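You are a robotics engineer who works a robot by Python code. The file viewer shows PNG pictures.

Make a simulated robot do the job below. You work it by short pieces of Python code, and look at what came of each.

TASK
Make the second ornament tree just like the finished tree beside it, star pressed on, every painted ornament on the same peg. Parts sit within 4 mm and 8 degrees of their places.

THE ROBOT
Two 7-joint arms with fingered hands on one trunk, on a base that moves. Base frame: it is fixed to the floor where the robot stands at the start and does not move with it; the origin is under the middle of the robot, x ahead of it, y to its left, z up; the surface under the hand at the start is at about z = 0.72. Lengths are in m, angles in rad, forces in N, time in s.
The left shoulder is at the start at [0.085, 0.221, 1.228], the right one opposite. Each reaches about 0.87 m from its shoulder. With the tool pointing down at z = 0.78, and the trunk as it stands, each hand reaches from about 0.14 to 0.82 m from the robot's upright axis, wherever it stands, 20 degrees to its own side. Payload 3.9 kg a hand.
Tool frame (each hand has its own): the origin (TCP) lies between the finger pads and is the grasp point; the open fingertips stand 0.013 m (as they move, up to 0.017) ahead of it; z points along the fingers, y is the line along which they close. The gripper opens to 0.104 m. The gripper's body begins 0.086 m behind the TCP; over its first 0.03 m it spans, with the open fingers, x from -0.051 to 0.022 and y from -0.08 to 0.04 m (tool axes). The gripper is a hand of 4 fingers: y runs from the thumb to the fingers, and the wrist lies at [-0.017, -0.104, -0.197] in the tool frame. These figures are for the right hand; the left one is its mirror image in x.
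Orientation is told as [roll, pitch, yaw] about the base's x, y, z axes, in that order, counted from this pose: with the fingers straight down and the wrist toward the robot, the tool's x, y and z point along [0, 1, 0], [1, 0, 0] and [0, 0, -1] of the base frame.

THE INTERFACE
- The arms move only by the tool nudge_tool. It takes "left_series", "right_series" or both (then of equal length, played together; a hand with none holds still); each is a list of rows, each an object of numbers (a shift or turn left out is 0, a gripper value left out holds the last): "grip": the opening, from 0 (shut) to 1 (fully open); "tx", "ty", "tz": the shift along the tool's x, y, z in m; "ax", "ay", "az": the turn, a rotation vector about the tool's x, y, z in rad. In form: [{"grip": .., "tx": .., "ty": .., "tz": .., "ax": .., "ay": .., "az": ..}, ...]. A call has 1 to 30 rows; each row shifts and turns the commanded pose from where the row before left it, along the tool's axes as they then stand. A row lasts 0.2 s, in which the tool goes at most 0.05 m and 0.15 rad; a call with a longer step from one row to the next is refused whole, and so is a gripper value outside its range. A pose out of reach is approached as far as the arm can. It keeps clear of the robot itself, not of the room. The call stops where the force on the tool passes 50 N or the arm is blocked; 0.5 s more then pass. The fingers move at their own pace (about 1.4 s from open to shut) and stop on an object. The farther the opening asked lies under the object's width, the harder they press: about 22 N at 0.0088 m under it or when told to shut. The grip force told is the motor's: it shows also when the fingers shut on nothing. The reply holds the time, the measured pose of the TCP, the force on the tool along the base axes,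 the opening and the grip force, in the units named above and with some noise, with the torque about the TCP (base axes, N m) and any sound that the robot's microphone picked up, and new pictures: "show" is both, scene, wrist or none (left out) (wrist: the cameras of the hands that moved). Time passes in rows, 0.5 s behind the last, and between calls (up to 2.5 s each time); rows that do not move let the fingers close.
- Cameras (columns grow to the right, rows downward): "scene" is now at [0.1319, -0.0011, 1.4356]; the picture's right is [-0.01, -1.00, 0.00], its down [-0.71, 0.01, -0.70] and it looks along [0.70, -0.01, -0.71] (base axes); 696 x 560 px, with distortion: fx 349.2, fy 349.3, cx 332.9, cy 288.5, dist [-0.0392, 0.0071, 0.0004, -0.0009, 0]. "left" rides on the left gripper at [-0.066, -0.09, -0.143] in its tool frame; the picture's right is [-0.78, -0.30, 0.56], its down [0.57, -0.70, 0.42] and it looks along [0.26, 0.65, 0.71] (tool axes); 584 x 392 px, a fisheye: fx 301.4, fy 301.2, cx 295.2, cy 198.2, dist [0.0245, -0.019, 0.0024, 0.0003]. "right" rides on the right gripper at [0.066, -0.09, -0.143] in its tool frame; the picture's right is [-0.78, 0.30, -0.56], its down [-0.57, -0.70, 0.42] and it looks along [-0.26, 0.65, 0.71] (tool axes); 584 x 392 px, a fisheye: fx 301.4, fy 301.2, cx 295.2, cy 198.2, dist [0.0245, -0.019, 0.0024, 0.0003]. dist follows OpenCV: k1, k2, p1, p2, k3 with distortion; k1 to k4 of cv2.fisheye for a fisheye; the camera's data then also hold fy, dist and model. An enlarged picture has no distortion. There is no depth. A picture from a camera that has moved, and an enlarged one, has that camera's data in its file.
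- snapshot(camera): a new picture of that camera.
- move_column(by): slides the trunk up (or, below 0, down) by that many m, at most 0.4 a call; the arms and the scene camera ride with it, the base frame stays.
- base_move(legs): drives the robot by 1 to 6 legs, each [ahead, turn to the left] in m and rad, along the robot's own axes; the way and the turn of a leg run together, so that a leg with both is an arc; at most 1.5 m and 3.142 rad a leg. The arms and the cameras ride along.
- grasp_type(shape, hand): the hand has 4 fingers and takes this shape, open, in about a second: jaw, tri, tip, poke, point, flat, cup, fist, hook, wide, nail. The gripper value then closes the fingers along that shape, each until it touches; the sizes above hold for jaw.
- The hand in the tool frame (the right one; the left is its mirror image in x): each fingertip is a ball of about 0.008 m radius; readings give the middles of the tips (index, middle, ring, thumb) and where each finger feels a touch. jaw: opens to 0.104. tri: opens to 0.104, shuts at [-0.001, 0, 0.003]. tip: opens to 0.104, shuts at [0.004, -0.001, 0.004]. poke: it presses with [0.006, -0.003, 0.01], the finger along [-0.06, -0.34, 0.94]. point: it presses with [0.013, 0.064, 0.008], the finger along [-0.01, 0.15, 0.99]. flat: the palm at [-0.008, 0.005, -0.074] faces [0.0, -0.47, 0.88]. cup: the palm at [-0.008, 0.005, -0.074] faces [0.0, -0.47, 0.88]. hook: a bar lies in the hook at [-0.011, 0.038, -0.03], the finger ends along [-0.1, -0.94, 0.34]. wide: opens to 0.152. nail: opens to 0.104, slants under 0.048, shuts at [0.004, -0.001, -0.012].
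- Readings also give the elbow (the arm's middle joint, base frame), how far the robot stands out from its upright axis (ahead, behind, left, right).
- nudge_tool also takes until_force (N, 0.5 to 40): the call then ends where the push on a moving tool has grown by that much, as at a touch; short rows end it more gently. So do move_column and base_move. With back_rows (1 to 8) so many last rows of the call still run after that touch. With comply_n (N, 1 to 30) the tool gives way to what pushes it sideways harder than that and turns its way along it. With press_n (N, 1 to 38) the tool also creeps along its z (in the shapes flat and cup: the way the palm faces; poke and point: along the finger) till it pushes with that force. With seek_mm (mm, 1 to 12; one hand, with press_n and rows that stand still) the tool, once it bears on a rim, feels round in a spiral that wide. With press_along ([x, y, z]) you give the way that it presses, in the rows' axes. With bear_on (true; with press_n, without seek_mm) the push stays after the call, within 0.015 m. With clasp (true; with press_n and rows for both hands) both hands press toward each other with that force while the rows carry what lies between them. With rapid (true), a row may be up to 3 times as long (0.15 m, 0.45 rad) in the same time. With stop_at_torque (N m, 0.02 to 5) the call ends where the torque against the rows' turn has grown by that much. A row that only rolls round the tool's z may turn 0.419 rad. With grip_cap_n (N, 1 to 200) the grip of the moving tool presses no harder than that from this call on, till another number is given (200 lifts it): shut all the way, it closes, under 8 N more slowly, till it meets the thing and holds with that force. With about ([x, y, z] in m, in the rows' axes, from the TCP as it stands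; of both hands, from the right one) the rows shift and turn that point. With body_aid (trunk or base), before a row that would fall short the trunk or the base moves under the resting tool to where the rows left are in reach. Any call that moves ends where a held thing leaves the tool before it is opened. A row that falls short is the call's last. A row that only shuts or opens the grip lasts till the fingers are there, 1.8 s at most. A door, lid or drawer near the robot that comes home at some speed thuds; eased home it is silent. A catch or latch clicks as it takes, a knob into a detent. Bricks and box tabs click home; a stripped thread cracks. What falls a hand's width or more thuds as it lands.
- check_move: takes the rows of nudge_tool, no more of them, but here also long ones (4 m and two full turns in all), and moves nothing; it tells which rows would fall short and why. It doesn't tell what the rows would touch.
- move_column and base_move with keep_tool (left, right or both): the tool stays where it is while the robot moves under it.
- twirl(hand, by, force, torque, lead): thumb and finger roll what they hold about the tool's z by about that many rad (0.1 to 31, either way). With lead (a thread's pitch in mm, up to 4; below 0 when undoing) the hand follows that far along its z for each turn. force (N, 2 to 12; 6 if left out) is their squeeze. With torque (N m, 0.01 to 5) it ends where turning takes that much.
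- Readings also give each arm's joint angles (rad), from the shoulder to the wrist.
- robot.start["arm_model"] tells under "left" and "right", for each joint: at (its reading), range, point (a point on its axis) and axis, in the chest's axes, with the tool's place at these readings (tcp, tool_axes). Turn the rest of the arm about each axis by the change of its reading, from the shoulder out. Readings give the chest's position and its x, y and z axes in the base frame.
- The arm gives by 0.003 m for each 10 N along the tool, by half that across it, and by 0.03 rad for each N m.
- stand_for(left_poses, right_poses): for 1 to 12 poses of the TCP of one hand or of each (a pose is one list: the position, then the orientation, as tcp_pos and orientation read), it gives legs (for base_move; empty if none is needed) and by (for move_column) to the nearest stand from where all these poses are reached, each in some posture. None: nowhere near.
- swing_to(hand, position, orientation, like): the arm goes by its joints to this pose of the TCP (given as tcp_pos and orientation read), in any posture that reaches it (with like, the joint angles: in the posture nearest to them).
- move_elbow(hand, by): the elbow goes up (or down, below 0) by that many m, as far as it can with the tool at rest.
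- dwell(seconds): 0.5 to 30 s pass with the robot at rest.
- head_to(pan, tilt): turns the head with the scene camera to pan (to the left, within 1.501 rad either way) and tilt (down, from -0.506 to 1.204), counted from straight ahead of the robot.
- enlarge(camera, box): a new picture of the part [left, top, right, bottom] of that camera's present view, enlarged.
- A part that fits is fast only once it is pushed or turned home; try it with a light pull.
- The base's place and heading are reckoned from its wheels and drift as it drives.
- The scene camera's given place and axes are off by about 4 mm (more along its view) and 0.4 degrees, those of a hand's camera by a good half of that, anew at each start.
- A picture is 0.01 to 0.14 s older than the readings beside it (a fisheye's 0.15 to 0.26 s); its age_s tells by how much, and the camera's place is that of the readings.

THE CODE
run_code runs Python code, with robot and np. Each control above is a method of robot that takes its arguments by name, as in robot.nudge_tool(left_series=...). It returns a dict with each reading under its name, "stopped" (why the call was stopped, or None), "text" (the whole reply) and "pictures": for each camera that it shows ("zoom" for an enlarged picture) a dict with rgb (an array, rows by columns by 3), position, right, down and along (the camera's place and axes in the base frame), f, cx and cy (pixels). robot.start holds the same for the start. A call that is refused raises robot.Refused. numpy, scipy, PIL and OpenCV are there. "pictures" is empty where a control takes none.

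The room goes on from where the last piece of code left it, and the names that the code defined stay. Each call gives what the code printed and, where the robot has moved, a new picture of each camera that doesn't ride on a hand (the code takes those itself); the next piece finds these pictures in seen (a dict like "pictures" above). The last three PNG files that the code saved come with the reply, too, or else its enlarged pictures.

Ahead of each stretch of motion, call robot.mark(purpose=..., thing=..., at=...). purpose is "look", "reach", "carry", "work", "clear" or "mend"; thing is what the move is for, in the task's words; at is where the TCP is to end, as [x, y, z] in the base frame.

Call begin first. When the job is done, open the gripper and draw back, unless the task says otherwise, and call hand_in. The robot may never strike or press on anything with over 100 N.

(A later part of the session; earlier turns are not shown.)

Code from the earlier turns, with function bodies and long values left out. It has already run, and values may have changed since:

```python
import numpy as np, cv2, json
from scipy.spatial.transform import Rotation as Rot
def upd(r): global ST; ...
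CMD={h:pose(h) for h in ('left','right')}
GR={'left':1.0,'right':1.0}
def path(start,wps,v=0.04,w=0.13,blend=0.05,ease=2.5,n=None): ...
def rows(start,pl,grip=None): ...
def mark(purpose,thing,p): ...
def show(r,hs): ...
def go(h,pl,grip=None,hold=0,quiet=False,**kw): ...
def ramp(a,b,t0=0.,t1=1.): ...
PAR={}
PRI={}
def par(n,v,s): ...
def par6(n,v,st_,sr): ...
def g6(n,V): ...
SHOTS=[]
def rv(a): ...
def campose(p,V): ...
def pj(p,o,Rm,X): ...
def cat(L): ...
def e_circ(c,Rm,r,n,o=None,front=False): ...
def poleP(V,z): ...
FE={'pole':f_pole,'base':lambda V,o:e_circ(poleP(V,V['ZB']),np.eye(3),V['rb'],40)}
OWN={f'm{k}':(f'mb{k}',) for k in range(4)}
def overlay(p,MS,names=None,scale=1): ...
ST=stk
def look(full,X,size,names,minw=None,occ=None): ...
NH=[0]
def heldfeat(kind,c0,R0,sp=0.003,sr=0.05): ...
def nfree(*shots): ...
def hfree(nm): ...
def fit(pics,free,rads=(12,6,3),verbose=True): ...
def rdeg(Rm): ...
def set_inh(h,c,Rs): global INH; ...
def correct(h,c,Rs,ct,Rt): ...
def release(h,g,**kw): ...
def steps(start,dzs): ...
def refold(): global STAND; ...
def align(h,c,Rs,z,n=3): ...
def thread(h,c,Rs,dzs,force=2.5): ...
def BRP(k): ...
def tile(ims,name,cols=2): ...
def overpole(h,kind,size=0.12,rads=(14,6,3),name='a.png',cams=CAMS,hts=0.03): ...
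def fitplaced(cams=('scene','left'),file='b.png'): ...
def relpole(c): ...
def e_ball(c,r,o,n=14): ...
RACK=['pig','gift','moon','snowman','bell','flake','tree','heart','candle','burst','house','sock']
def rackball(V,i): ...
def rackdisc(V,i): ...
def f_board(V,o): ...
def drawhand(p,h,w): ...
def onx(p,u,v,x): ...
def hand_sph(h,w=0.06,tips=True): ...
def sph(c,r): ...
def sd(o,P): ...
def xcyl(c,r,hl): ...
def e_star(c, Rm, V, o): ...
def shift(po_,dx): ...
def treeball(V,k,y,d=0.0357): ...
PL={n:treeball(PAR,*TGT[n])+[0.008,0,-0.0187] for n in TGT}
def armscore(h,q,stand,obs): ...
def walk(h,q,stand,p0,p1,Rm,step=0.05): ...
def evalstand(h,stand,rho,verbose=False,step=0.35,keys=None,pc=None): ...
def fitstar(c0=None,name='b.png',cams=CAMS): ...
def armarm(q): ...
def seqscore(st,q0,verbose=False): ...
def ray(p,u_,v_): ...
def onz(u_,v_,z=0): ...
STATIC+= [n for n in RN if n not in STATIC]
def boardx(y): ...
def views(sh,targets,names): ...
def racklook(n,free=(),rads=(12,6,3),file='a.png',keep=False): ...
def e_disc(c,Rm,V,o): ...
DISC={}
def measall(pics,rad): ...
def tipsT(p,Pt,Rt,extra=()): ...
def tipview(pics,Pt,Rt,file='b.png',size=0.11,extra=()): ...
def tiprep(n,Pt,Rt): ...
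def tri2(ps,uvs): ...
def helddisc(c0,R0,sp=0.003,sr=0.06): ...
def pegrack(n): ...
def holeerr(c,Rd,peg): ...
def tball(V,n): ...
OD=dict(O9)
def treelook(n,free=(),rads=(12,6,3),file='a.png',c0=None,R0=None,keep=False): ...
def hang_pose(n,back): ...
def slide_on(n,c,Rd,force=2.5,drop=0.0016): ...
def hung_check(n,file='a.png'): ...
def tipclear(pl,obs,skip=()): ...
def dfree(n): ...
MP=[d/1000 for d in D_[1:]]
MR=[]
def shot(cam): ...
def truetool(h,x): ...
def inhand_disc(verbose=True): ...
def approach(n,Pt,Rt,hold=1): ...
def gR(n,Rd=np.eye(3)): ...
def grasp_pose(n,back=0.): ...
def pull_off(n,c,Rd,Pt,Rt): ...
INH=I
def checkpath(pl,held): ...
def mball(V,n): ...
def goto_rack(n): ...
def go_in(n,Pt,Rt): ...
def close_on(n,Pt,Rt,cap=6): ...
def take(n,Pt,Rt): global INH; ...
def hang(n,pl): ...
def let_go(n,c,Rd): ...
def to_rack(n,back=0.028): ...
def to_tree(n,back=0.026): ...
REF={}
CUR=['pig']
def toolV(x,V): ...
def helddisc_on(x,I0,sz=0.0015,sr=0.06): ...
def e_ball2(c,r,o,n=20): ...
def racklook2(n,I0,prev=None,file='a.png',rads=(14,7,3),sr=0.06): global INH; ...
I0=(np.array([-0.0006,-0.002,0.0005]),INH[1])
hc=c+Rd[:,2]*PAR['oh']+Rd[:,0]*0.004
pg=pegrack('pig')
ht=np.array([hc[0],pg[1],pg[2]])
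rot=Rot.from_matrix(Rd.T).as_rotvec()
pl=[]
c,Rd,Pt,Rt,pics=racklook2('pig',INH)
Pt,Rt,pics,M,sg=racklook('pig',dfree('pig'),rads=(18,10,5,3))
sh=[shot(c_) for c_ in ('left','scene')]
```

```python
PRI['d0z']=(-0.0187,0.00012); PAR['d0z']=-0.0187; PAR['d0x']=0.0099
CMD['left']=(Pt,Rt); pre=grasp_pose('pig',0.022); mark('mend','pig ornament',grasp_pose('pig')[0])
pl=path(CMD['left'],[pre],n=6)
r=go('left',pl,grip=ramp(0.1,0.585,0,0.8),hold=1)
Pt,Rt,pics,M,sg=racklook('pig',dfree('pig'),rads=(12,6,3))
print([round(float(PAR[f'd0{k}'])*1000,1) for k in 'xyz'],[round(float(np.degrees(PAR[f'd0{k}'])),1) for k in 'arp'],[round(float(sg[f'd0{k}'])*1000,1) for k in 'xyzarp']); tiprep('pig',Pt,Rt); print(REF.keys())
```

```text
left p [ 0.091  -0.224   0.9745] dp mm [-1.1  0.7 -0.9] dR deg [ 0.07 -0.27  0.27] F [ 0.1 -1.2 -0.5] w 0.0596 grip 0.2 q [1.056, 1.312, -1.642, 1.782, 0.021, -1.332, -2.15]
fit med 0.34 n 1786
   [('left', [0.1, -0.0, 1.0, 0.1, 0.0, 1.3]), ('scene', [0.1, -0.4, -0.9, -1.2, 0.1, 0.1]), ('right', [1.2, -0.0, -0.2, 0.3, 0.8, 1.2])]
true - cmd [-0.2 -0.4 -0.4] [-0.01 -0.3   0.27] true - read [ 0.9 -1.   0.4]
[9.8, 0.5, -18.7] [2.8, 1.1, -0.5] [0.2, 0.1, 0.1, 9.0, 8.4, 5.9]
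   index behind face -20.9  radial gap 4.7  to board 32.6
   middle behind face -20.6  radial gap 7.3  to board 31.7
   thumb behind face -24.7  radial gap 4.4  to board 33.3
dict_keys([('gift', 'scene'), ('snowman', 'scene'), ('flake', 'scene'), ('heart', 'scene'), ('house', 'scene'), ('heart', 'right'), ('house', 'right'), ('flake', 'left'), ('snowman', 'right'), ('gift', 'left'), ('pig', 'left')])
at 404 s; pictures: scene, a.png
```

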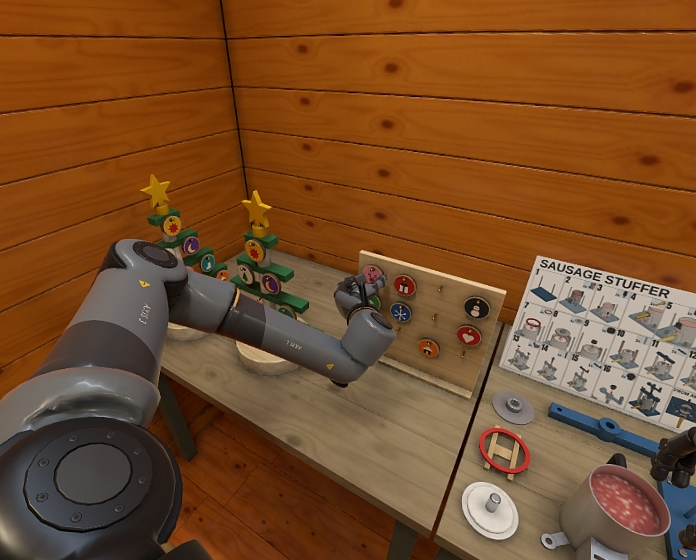

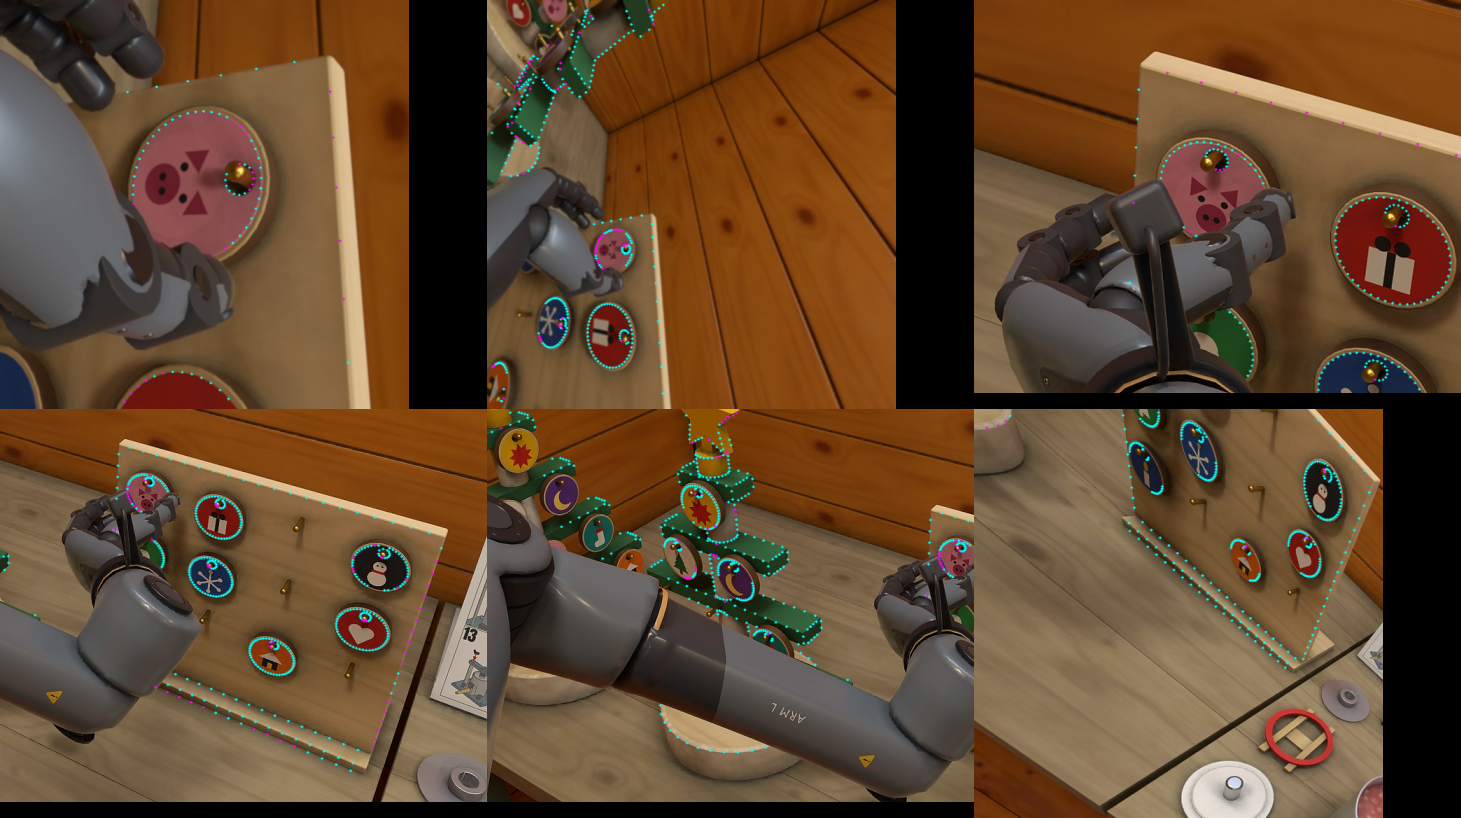

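```python
DEP=0.0011
Pt,Rt=go_in('pig',Pt,Rt); DEP=0.0019
Pt,Rt,pics0,M,sg=racklook('pig',dfree('pig'),rads=(8,4,3),file=None)
print([round(float(PAR[f'd0{k}'])*1000,1) for k in 'xyz'],[round(float(np.degrees(PAR[f'd0{k}'])),1) for k in 'arp'])
```

```text
left p [ 0.1136 -0.2258  0.975 ] dp mm [-1.3 -1.7 -0.4] dR deg [-0.45  0.24 -0.34] F [-0.8 -0.2 -0.2] w 0.0599 grip 0.0 q [1.073, 1.271, -1.632, 1.695, 0.045, -1.274, -2.176]
fit med 0.34 n 1676
   [('left', [1.0, -0.3, 0.7, -0.6, -0.0, -0.1]), ('scene', [0.1, -0.4, -0.9, -1.4, 0.1, -0.0]), ('right', [1.1, -0.1, -0.2, 0.5, 0.8, 1.1])]
true - cmd [ 0.2 -0.1 -0.5] [-0.26  0.16 -0.22] true - read [ 1.5  1.5 -0.2]
   index behind face 3.4  radial gap 4.7  to board 9.1
   middle behind face 4.0  radial gap 7.9  to board 8.2
   thumb behind face -1.6  radial gap 4.2  to board 10.3
fit med 0.34 n 1675
   [('left', [1.0, -0.3, 0.7, -0.6, -0.2, -0.2]), ('scene', [0.1, -0.4, -0.9, -1.3, 0.0, -0.0]), ('right', [1.1, -0.1, -0.2, 0.5, 0.8, 1.1])]
true - cmd [ 0.2 -0.1 -0.6] [-0.26  0.16 -0.22] true - read [ 1.5  1.5 -0.2]
[9.2, 0.2, -18.7] [3.0, 0.8, 0.2]
at 406 s; pictures: scene, b.png
```

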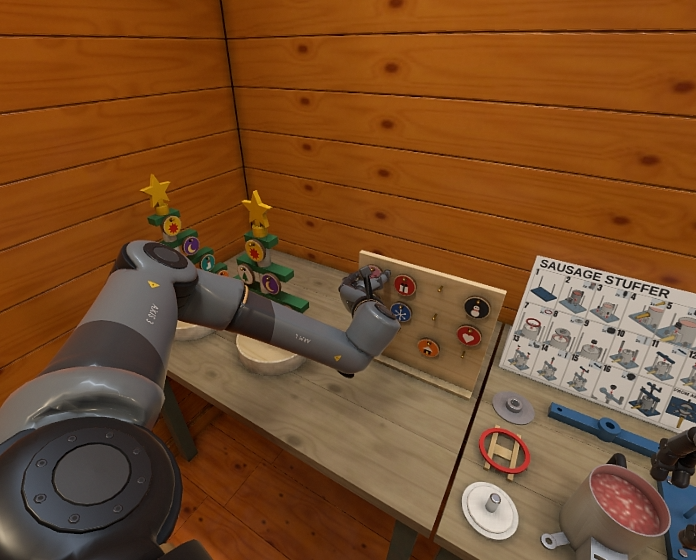

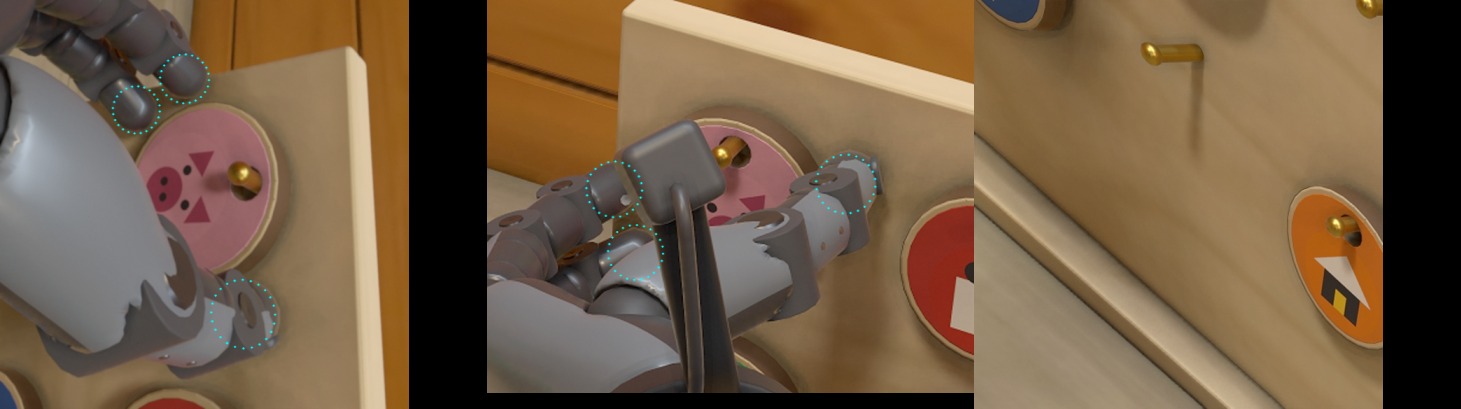

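```python
piv=Pt+Rt@[0,0.039,0.004]; D=Rt@Rot.from_euler('xy',np.radians([-0.95,1.5])).as_matrix()@Rt.T
tg=(piv+D@(Pt-piv)+Rt@[-0.0008,-0.0003,0.0001],D@Rt,1); CMD['left']=(Pt,Rt)
print(np.round([(tg[0]+tg[1]@ft-Pt-Rt@ft)*1000 for ft in np.array(ST['left_fingertips'])[[0,1,3]]],1))
r=go('left',[tg],hold=1,until_force=3)
Pt,Rt,pics0,M,sg=racklook('pig',dfree('pig'),rads=(8,4,3),file=None); tiprep('pig',Pt,Rt); CMD['left']=(Pt,Rt)
release('left',0.0,grip_cap_n=6)
STATIC.remove('d0'); REF.pop(('pig','scene'),None)
def I_guess(n,Pt,Rt):
    c1,R1=rackdisc(PAR,RACK.index(n)); return np.array([-0.0006,-0.0018,(Rt.T@(c1-Pt))[2]]),Rt.T@R1
c,Rd,Pt,Rt,pics=racklook2('pig',I_guess('pig',Pt,Rt),prev=pics0); print('hole err',np.round(holeerr(c,Rd,pegrack('pig'))*1000,1))
```

```text
[[ 0.4  0.1  0.9]
 [-0.2  0.1  0.8]
 [ 1.4  0.1  0.9]]
STOPPED: stopped in row 2 (left hand): the force on the tool changed by as much as was asked; the commanded pose now lies on the row's line, as far along as the tool got
left p [ 0.1142 -0.2243  0.976 ] dp mm [0. 0. 0.] dR deg [0. 0. 0.] F [-0.3  0.7 -0.1] w 0.06 grip 0.0 q [1.08, 1.278, -1.632, 1.702, 0.068, -1.271, -2.208]
fit med 0.34 n 1657
   [('left', [1.3, -0.3, 2.0, 0.7, 0.8, -0.9]), ('scene', [0.2, -0.4, -0.9, -1.3, -0.0, 0.0]), ('right', [1.1, -0.1, -0.2, 0.3, 0.8, 1.1])]
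true - cmd [ 1.4  0.8 -0.4] [ 0.3  -0.09  0.09] true - read [ 1.4  0.8 -0.4]
   index behind face 3.6  radial gap 5.2  to board 8.8
   middle behind face 3.8  radial gap 8.0  to board 8.3
   thumb behind face -0.7  radial gap 4.0  to board 9.5
left p [ 0.1142 -0.2243  0.9758] dp mm [-1.4 -0.8  0.2] dR deg [-0.13  0.09  0.08] F [-0.   0.8 -0.7] w 0.0457 grip 6.3 q [1.08, 1.278, -1.632, 1.702, 0.068, -1.271, -2.208]
  > left_mean force: [-0.37, -0.17, 0.03]
  > left_touch: [[-0.0073, 0.025, 0.0038], [0.0086, 0.0237, 0.0038], -, [-0.0002, -0.0265, 0.0032]]
  > right_mean force: [0.12, -0.04, -0.09]
fit med 0.35 n 1757
disc moved mm [-1.5  0.5  1.4] rot [ 4.72 -0.86  1.43] in hand [-0.8 -1.5  0. ] pts [('left', 36), ('scene', 6)]
true - cmd [-0.  -0.1  0.2] [-0.03  0.02  0.02] tips behind face [4.0, 3.0, 2.4]
hole err [ 2.2 -0.8 -0.9]
at 408 s; pictures: scene, a.png
```

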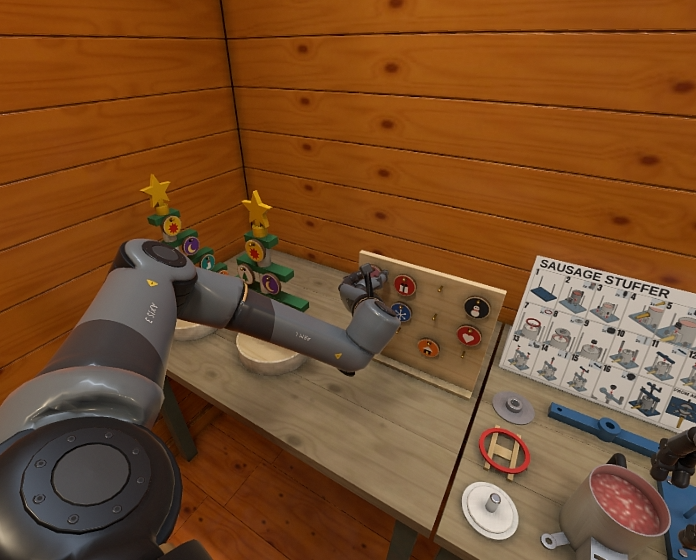

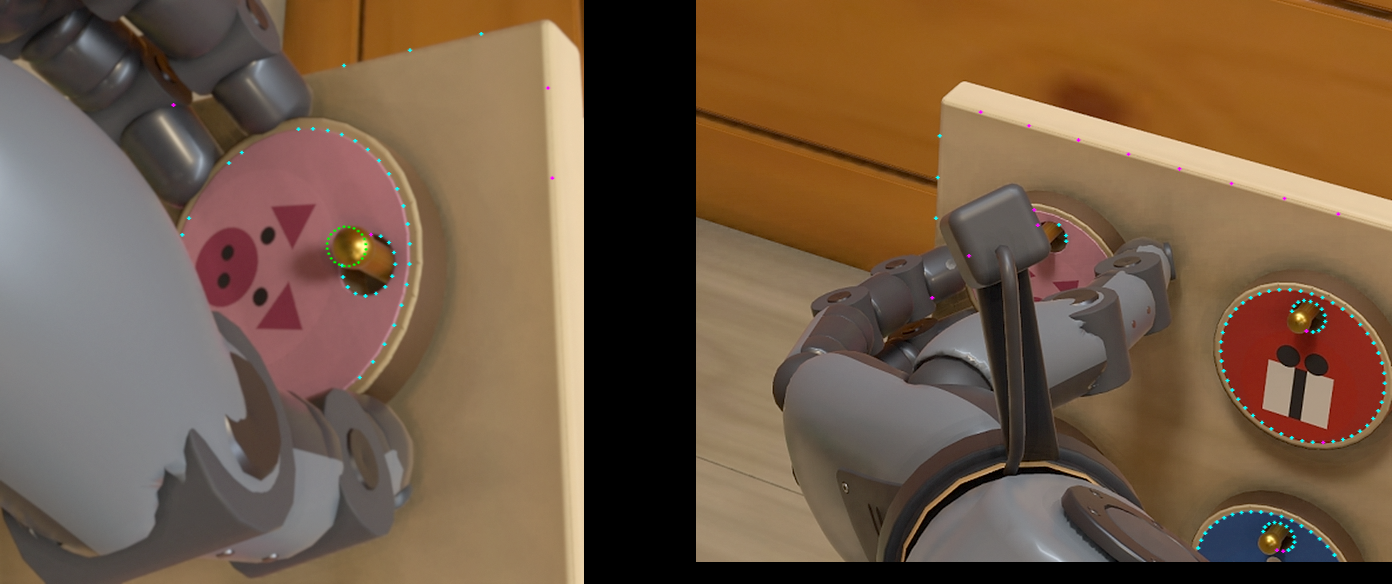

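```python
par('rph',PAR['rp'],0.0002)
def e_disch(c,Rm,V,o):
    Rc=np.stack([Rm[:,1],Rm[:,2],Rm[:,0]],1); return cat([e_circ(c,Rc,V['rph'],48),e_circ(c+Rm[:,2]*V['oh'],Rc,V['rh']-(V['rph']-V['rp']),16)])
_hd_on=helddisc_on
SZ=[0.0015]; XF=[[]]
def helddisc_on(x,I0,sz=None,sr=0.06):
    nm,po=_hd_on(x,I0,SZ[0],sr); FE[nm]=lambda V,o:e_disch(*po(V),V,o); return nm,po
_hfree=hfree
def hfree(nm): return _hfree(nm)+XF[0]
def helddisc(c0,R0,sp=0.003,sr=0.06):
    nm,po=heldfeat('d',c0,R0,sp,sr); DISC[nm]=po; FE[nm]=lambda V,o:e_disch(*po(V),V,o); return nm,po
def first_hold(n,Pt,Rt,prev):
    PAR['rph']=PAR['rp']; SZ[0]=0.0003; XF[0]=['rph']
    try: out=racklook2(n,I_guess(n,Pt,Rt),prev=prev)
    finally: SZ[0]=0.0015; XF[0]=[]
    print('rph %.2f'%(PAR['rph']*1000),'hole err',np.round(holeerr(out[0],out[1],pegrack(n))*1000,1)); return out
c,Rd,Pt,Rt,pics=first_hold('pig',*CMD['left'],pics0)
```

```text
fit med 0.35 n 1749
disc moved mm [-0.3  1.   0.6] rot [ 4.86 -0.59  1.83] in hand [-0.4 -0.7  1.3] pts [('left', 36), ('scene', 8)]
true - cmd [-0.  -0.1  0.1] [-0.03  0.03  0.02] tips behind face [3.0, 2.0, 0.8]
rph 23.90 hole err [ 3.6 -0.3 -1.7]
at 408 s; pictures: a.png
```

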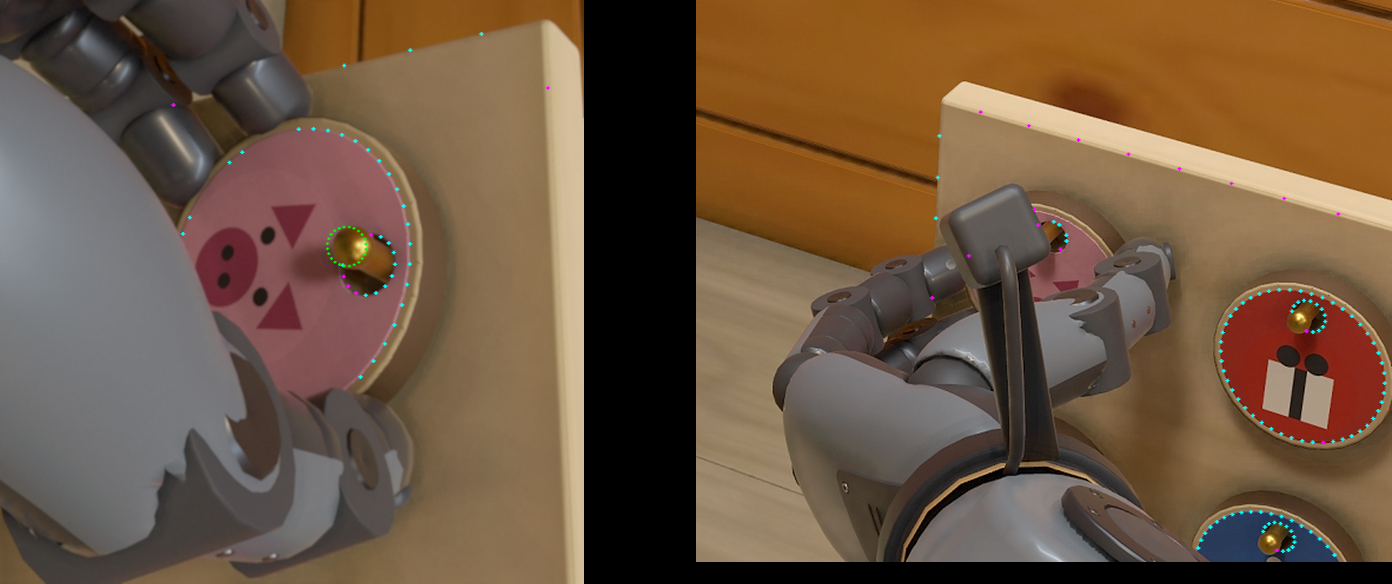

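```python
CMD['left']=(Pt,Rt); d=np.array([0,0.0002,0.0020]); mark('carry','pig ornament',PL['pig'])
pl=[(Pt+d*f+[-x,0,0],Rt,1) for f,x in ((0.45,0.0005),(0.9,0.0015),(1,0.0035),(1,0.0055))]
r=go('left',pl,until_force=2.2,hold=1)
SZ[0]=0.0003
c,Rd,Pt,Rt,pics=racklook2('pig',INH); SZ[0]=0.0015; print('hole err',np.round(holeerr(c,Rd,pegrack('pig'))*1000,1))
def ballhole(pics,c,Rd,b):
    p=pics[0]; o,Rc=campose(p,PAR); return pj(p,o,Rc,np.array([b,c+Rd[:,2]*PAR['oh']]))
print(ballhole(pics,c,Rd,rackball(PAR,0)))
```

```text
left p [ 0.1092 -0.2248  0.9777] dp mm [-0.9 -1.4 -0. ] dR deg [-0.09  0.06  0.06] F [-0.5 -0.5 -0.5] w 0.0457 grip 6.0 q [1.077, 1.293, -1.63, 1.728, 0.065, -1.281, -2.206]
  > left_touch: [[-0.0065, 0.0244, 0.0035], [0.0089, 0.0244, 0.004], -, [-0.001, -0.0254, 0.0029]]
fit med 0.36 n 1776
disc moved mm [-5.8  1.4  2.9] rot [ 4.96 -1.03  1.82] in hand [-0.4 -0.8  1.2] pts [('left', 39), ('scene', 7)]
true - cmd [0.1 0.3 0.2] [-0.03  0.02  0.  ] tips behind face [3.0, 1.9, 1.0]
hole err [-2.   0.1  0.6]
[[357.5792 264.6933]
 [372.6122 268.9674]]
at 409 s; pictures: scene, a.png
```

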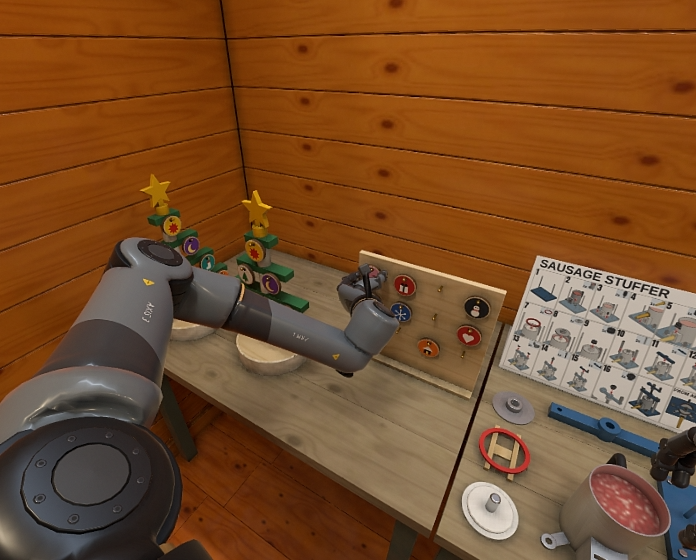

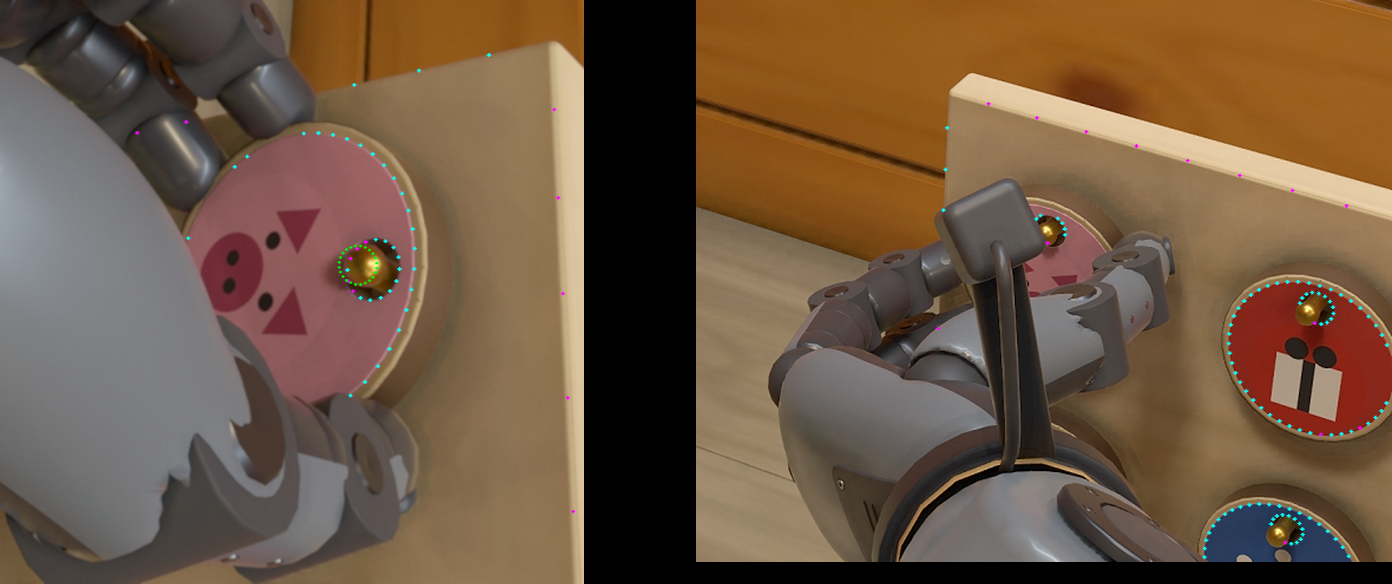

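```python
P0,R0_=CMD['left']
pl=[(P0+[-x,0,0],R0_,1) for x in (0.0015,0.004,0.007,0.0105,0.0145,0.019)]
r=go('left',pl,until_force=2.0)
c,Rd,Pt,Rt,pics=racklook2('pig',INH)
OD.pop('k0',None)
pl=to_tree('pig'); checkpath(pl,True)
```

```text
left p [ 0.0894 -0.2246  0.9778] dp mm [-1.6 -1.2  0.1] dR deg [-0.09  0.06  0.06] F [ 0.2 -1.1  0. ] w 0.0457 grip 6.0 q [1.061, 1.335, -1.63, 1.806, 0.047, -1.318, -2.19]
  > left_touch: [[-0.0068, 0.0246, 0.004], [0.0088, 0.0236, 0.0031], -, [0.0004, -0.0257, 0.0032]]
fit med 0.35 n 1831
disc moved mm [-24.1   1.2   3.1] rot [ 5.22 -1.08  1.63] in hand [-0.5 -1.   1. ] pts [('left', 39), ('scene', 4)]
true - cmd [0.9 0.1 0.2] [ 0.03 -0.07  0.  ] tips behind face [3.2, 2.0, 1.4]
rows 15 worst (0.021, 'b0', 36, 14) limit margin 0.31 err 0.0000 self 0.223 q [ 0.74  1.77 -1.81  1.71 -0.55 -0.82 -1.5 ]
  tips [0.0287, 0.04, 0.0572, 0.0836, 0.0768, 0.0631, 0.0442, 0.0317, 0.0332, 0.035, 0.0371, 0.0367, 0.0224, 0.0098, 0.0056]
  disc [0.031, 0.0382, 0.0555, 0.0828, 0.091, 0.0771, 0.0558, 0.0384, 0.0369, 0.0389, 0.0408, 0.0386, 0.0239, 0.0113, 0.0071]
   every row is in reach
at 411 s; pictures: scene, a.png
```

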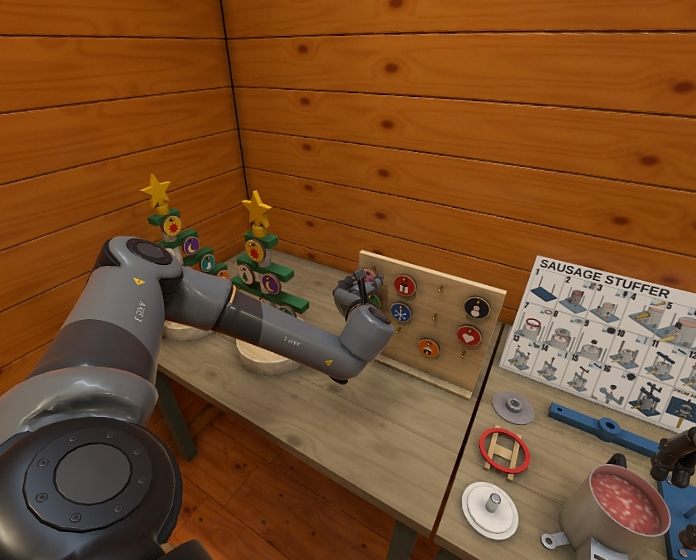

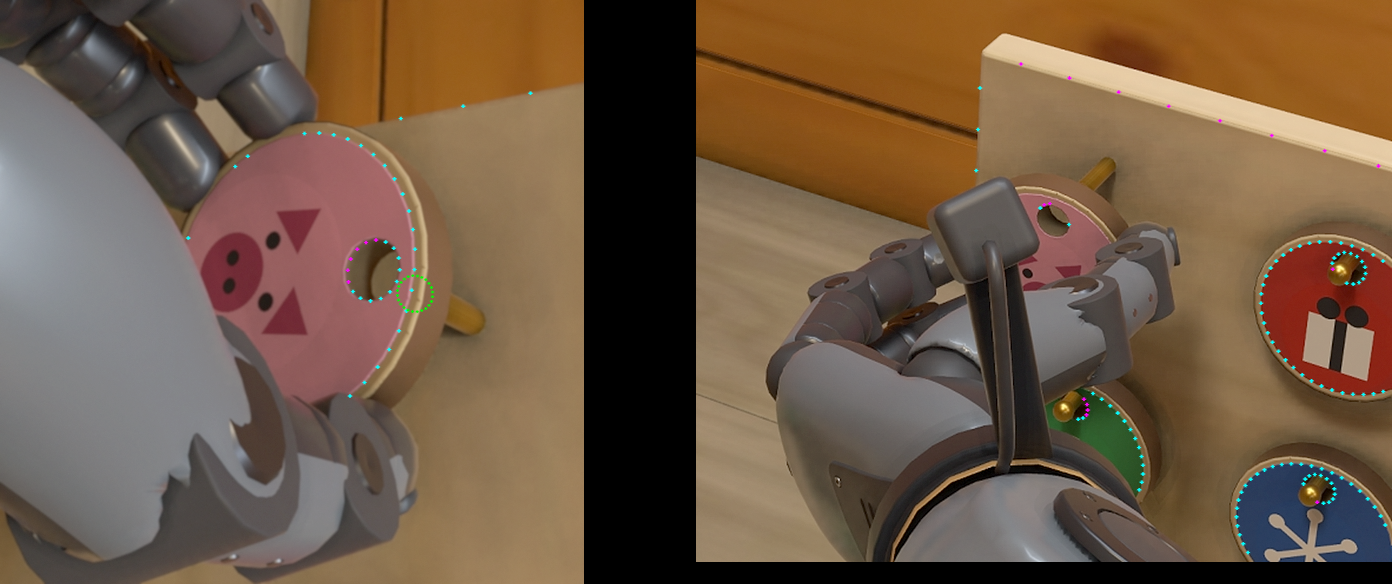

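```python
r=go('left',pl,hold=1)
XF[0]=['rph']
c,Rd,pics,M,sg=treelook('pig'); XF[0]=[]; print(PAR['rph'],[(SHOTS[m['p']['shot']]['cam'],len(m['i'])) for m in M if m['name'][0]=='h'])
```

```text
left p [-0.05    0.0022  0.8904] dp mm [-1.7 -2.2 -0.9] dR deg [ 0.05 -0.02  0.22] F [ 0.8  0.1 -1. ] w 0.0447 grip 6.3 q [0.663, 1.777, -1.731, 1.717, -0.543, -0.831, -1.513]
  > left_touch: [[-0.0073, 0.025, 0.0039], [0.0085, 0.0237, 0.0041], -, [-0.001, -0.0259, 0.0046]]
fit med 0.37 n 3239
hole - ball mm [-15.9  -1.7  -1.6] depth to go 26.4 rot [0.07 0.39 0.83] sig [0.2, 0.1, 0.1, 7.0, 5.0, 6.5, 0.0]
  nudges [[0.1, -1.1, 0.8, 1.2, -0.8, -0.2], [0.9, -0.2, -0.8, -1.0, -0.8, 0.1]] tips behind face [3.0, 1.9, 0.3]
0.023883746241218803 [('left', 39), ('left', 37), ('scene', 44), ('scene', 44), ('scene', 24), ('scene', 44)]
at 415 s; pictures: scene, a.png
```

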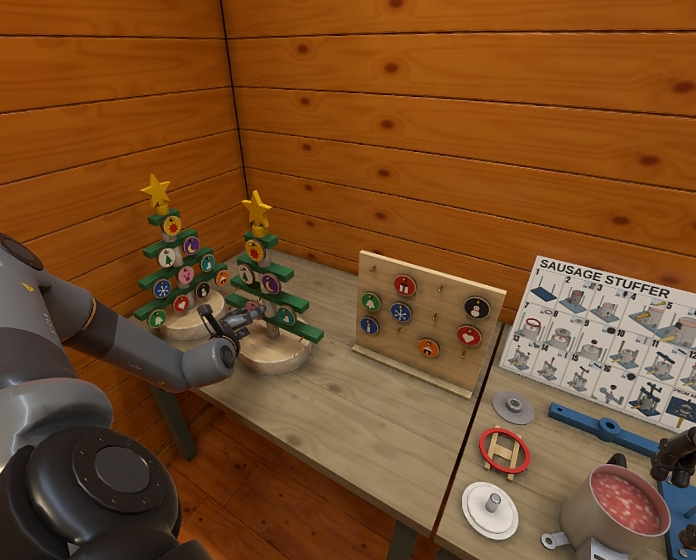

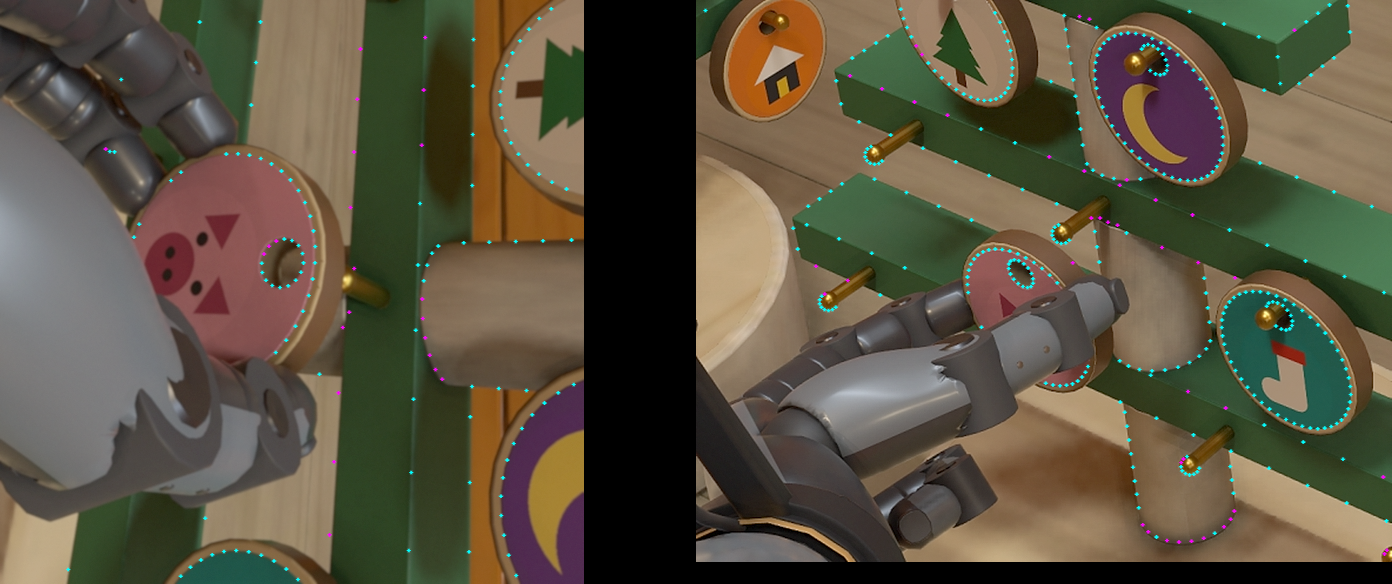

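```python
tg=correct('left',c,Rd,*hang_pose('pig',0.0215)); go('left',path(CMD['left'],[tg],n=3),hold=1); set_inh('left',*hang_pose('pig',0.0215))
c,Rd,pics,M,sg=treelook('pig',rads=(10,5,3),file='b.png')
e=c+Rd[:,2]*PAR['oh']+Rd[:,0]*0.004-tball(PAR,'pig'); assert np.hypot(e[1],e[2])<0.0015
r=slide_on('pig',c,Rd,force=2.2,drop=0.002)
c,Rd,pics,M,sg=treelook('pig',rads=(10,5,3))
```

```text
left p [-0.0454  0.0041  0.8925] dp mm [-2.  -1.9 -0.3] dR deg [0.   0.13 0.06] F [ 0.3 -0.7 -0.1] w 0.0447 grip 6.2 q [0.665, 1.775, -1.726, 1.696, -0.565, -0.806, -1.494]
  > left_touch: [[-0.0069, 0.0251, 0.0037], [0.0092, 0.0244, 0.0035], -, [-0.0002, -0.0265, 0.004]]
fit med 0.37 n 3180
hole - ball mm [-11.3  -0.1   0.2] depth to go 21.8 rot [-0.25  0.17  0.18] sig [0.2, 0.1, 0.1, 7.0, 4.6, 6.1]
  nudges [[-0.3, -0.5, 1.0, 0.6, -1.0, 0.1], [0.8, -0.2, -0.8, -1.0, -0.8, 0.1]] tips behind face [2.7, 1.5, -0.2]
left p [-0.0233  0.0034  0.8912] dp mm [-1.6 -2.5  0.6] dR deg [-0.04 -0.19  0.43] F [-0.8  0.2 -0.1] w 0.0447 grip 5.1 q [0.791, 1.723, -1.829, 1.632, -0.538, -0.791, -1.499]
  > left_touch: [[-0.0069, 0.0253, 0.0034], [0.009, 0.0244, 0.0038], -, [-0.0003, -0.0258, 0.0039]]
fit med 0.38 n 3165
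hole - ball mm [10.4 -0.2 -1.3] depth to go -0.1 rot [-0.27 -0.21 -0.14] sig [0.2, 0.1, 0.1, 7.6, 5.2, 6.7]
  nudges [[0.7, -0.9, -0.1, 0.2, -0.4, -0.2], [0.8, -0.1, -0.8, -0.9, -0.7, 0.2]] tips behind face [3.1, 2.0, 0.5]
at 418 s; pictures: scene, b.png, a.png
```

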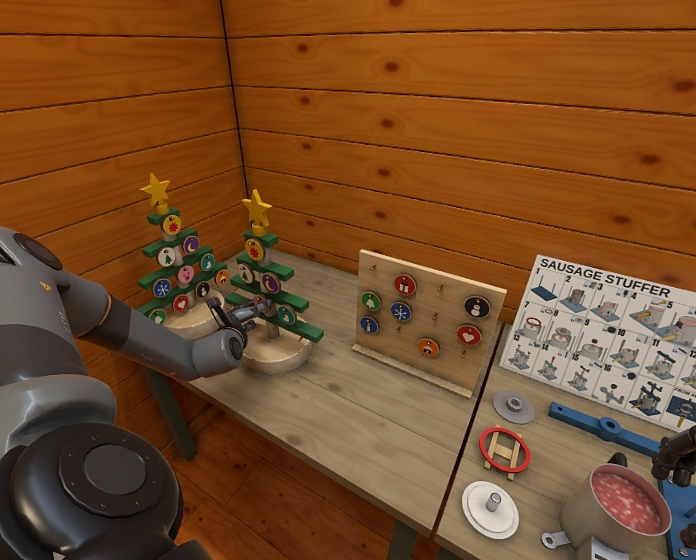

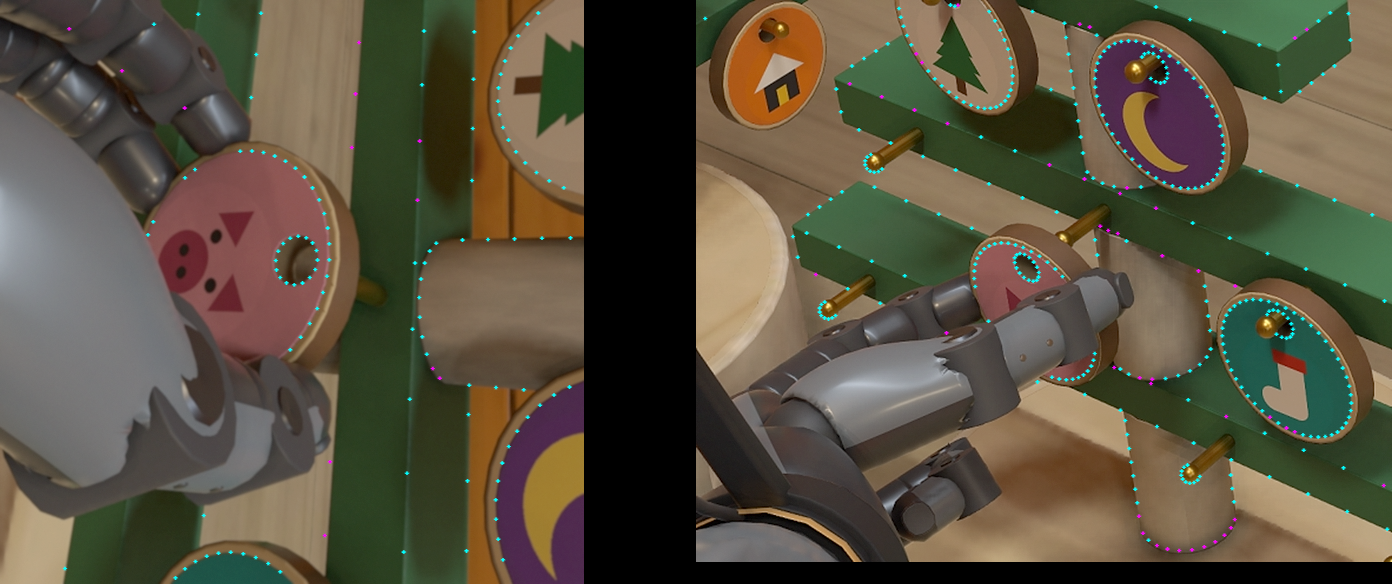

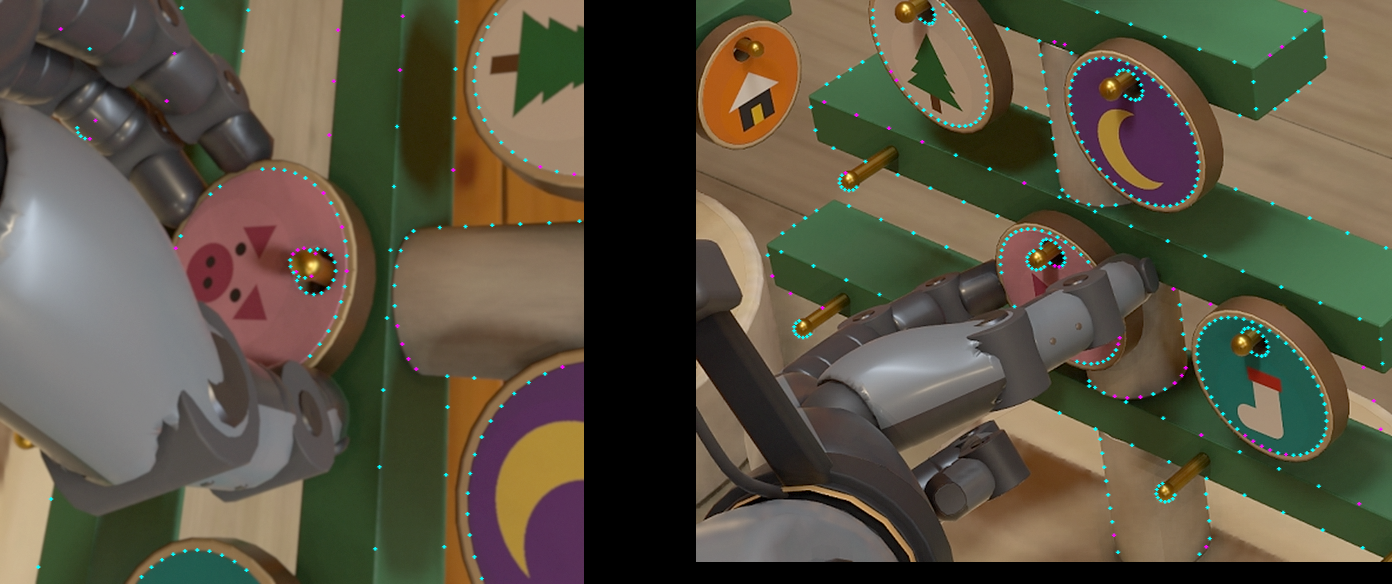

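```python
def let_go(n,c,Rd):
    Rb=hang_pose(n,0)[1]; e=Rb.T@(c+Rd[:,2]*PAR['oh']+Rd[:,0]*0.004-tball(PAR,n)); togo=(Rb.T@(hang_pose(n,0)[0]-c))[0]
    assert 0.006<e[0]<0.0135 and np.hypot(e[1],e[2])<0.0032
    d=np.array([togo if abs(togo)>0.0012 else 0,-e[1],-0.0023-e[2]]); rs=[]
    if np.linalg.norm(d)>0.0008:
        tg=(CMD['left'][0]+d,CMD['left'][1],1); rs=rows(CMD['left'],[tg])+[{'tx':0.}]; CMD['left']=tg[:2]
    mark('clear',n+' ornament',CMD['left'][0]-[0.04,0,0])
    r=upd(robot.nudge_tool(left_series=rs+[{'grip':0.585}])); GR['left']=0.585; show(r,['left']); hung_check(n,file='c.png')
let_go('pig',c,Rd)
def pegrack(n): 
    i=RACK.index(n); return rackball(PAR,i)+[0.0082,0,0.0004]
def go_in(n,Pt,Rt):
    global PICS0
    assert np.linalg.norm(Pt-CMD['left'][0])<0.008
    r=approach(n,Pt,Rt)
    Pt,Rt,PICS0,M,sg=racklook(n,dfree(n),rads=(8,4,3),file=None); tiprep(n,Pt,Rt); tipview(PICS0,Pt,Rt)
    i=RACK.index(n); print('  disc',[round(float(PAR[f'd{i}{k}'])*1000,1) for k in 'xyz'],[round(float(np.degrees(PAR[f'd{i}{k}'])),1) for k in 'arp']); return Pt,Rt
for i in range(1,12): PRI[f'd{i}z']=(-0.0187,0.00015); PRI[f'd{i}x']=(0.0082,0.0003); PRI[f'd{i}y']=(0,0.0003)
DEP=0.0017
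Pt,Rt=goto_rack('flake'); Pt,Rt=go_in('flake',Pt,Rt)
```

```text
left p [-0.0233  0.0041  0.889 ] dp mm [-1.7 -2.  -0.6] dR deg [-0.04 -0.19  0.43] F [-0.4 -0.4  0.3] w 0.062 grip 0.0 q [0.789, 1.719, -1.829, 1.628, -0.536, -0.791, -1.499]
  > left_mean force: [-0.06, 0.01, 0.24]
  > right_mean force: [0.1, -0.19, 0.15]
fit med 0.37 n 3170
hole - ball mm [11.  -0.3 -2. ] depth to go -0.7 rot [ 0.48 -0.24  0.42] sig [0.2, 0.1, 0.1, 7.2, 4.9, 6.1]
  nudges [[-0.0, -0.2, -0.3, 0.8, -0.6, 1.5], [0.6, -0.1, -1.0, -0.9, -0.5, 0.2]] tips behind face [3.9, 1.7, 0.0]
  HUNG pig gap to branch 3.9  side -0.1  below peg 18.6 rot [ 0.48 -0.24  0.5 ]
rows 13 worst (0.032, 'b0', 33, 5) limit margin 0.44 err 0.0000 self 0.212 q [ 1.02  1.03 -1.69  1.63  0.   -1.45 -2.07]
  tips [-0.0156, -0.0011, 0.0227, 0.0358, 0.033, 0.0308, 0.0275, 0.0269, 0.0277, 0.0476, 0.0712, 0.0782, 0.0542, 0.0373, 0.0245, 0.02]
left p [ 0.0847 -0.3048  0.9003] dp mm [-1.3 -2.   0.1] dR deg [ 0.04 -0.27  0.16] F [ 0.6  0.1 -0.1] w 0.062 grip 0.0 q [0.991, 1.026, -1.649, 1.627, -0.016, -1.456, -2.082]
fit med 0.32 n 2037
   [('left', [0.5, -1.6, 1.0, 1.1, 0.2, 2.1]), ('scene', [0.1, -0.4, -0.7, -1.3, 0.1, 0.1]), ('right', [0.9, -0.3, -0.2, 0.3, 1.4, 1.1])]
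true - cmd [-1.6 -1.1  0.5] [ 0.14 -0.23  0.12] true - read [-0.3  1.   0.3]
   index behind face -27.4  radial gap 5.5  to board 38.9
   middle behind face -28.4  radial gap 7.2  to board 39.8
   thumb behind face -28.5  radial gap 6.7  to board 40.1
left p [ 0.1145 -0.3043  0.9   ] dp mm [ 0.4 -1.6 -0.2] dR deg [-0.25  0.08  0.02] F [-1.  -1.  -0.4] w 0.062 grip 0.0 q [1.016, 0.969, -1.653, 1.501, 0.017, -1.377, -2.098]
fit med 0.32 n 1973
   [('left', [0.1, -0.1, 1.0, 1.0, -0.8, 0.8]), ('scene', [0.2, -0.3, -0.6, -1.1, 0.1, 0.0]), ('right', [0.9, -0.1, -0.1, 0.1, 1.2, 1.3])]
true - cmd [ 0.9 -0.1 -0.9] [-0.17  0.29  0.06] true - read [ 0.6  1.5 -0.8]
   index behind face 3.1  radial gap 6.9  to board 8.3
   middle behind face 2.0  radial gap 9.0  to board 9.5
   thumb behind face 2.3  radial gap 5.1  to board 9.4
  disc [8.3, 0.0, -18.7] [-0.1, 0.0, 0.1]
at 425 s; pictures: scene, c.png, a.png, b.png
```

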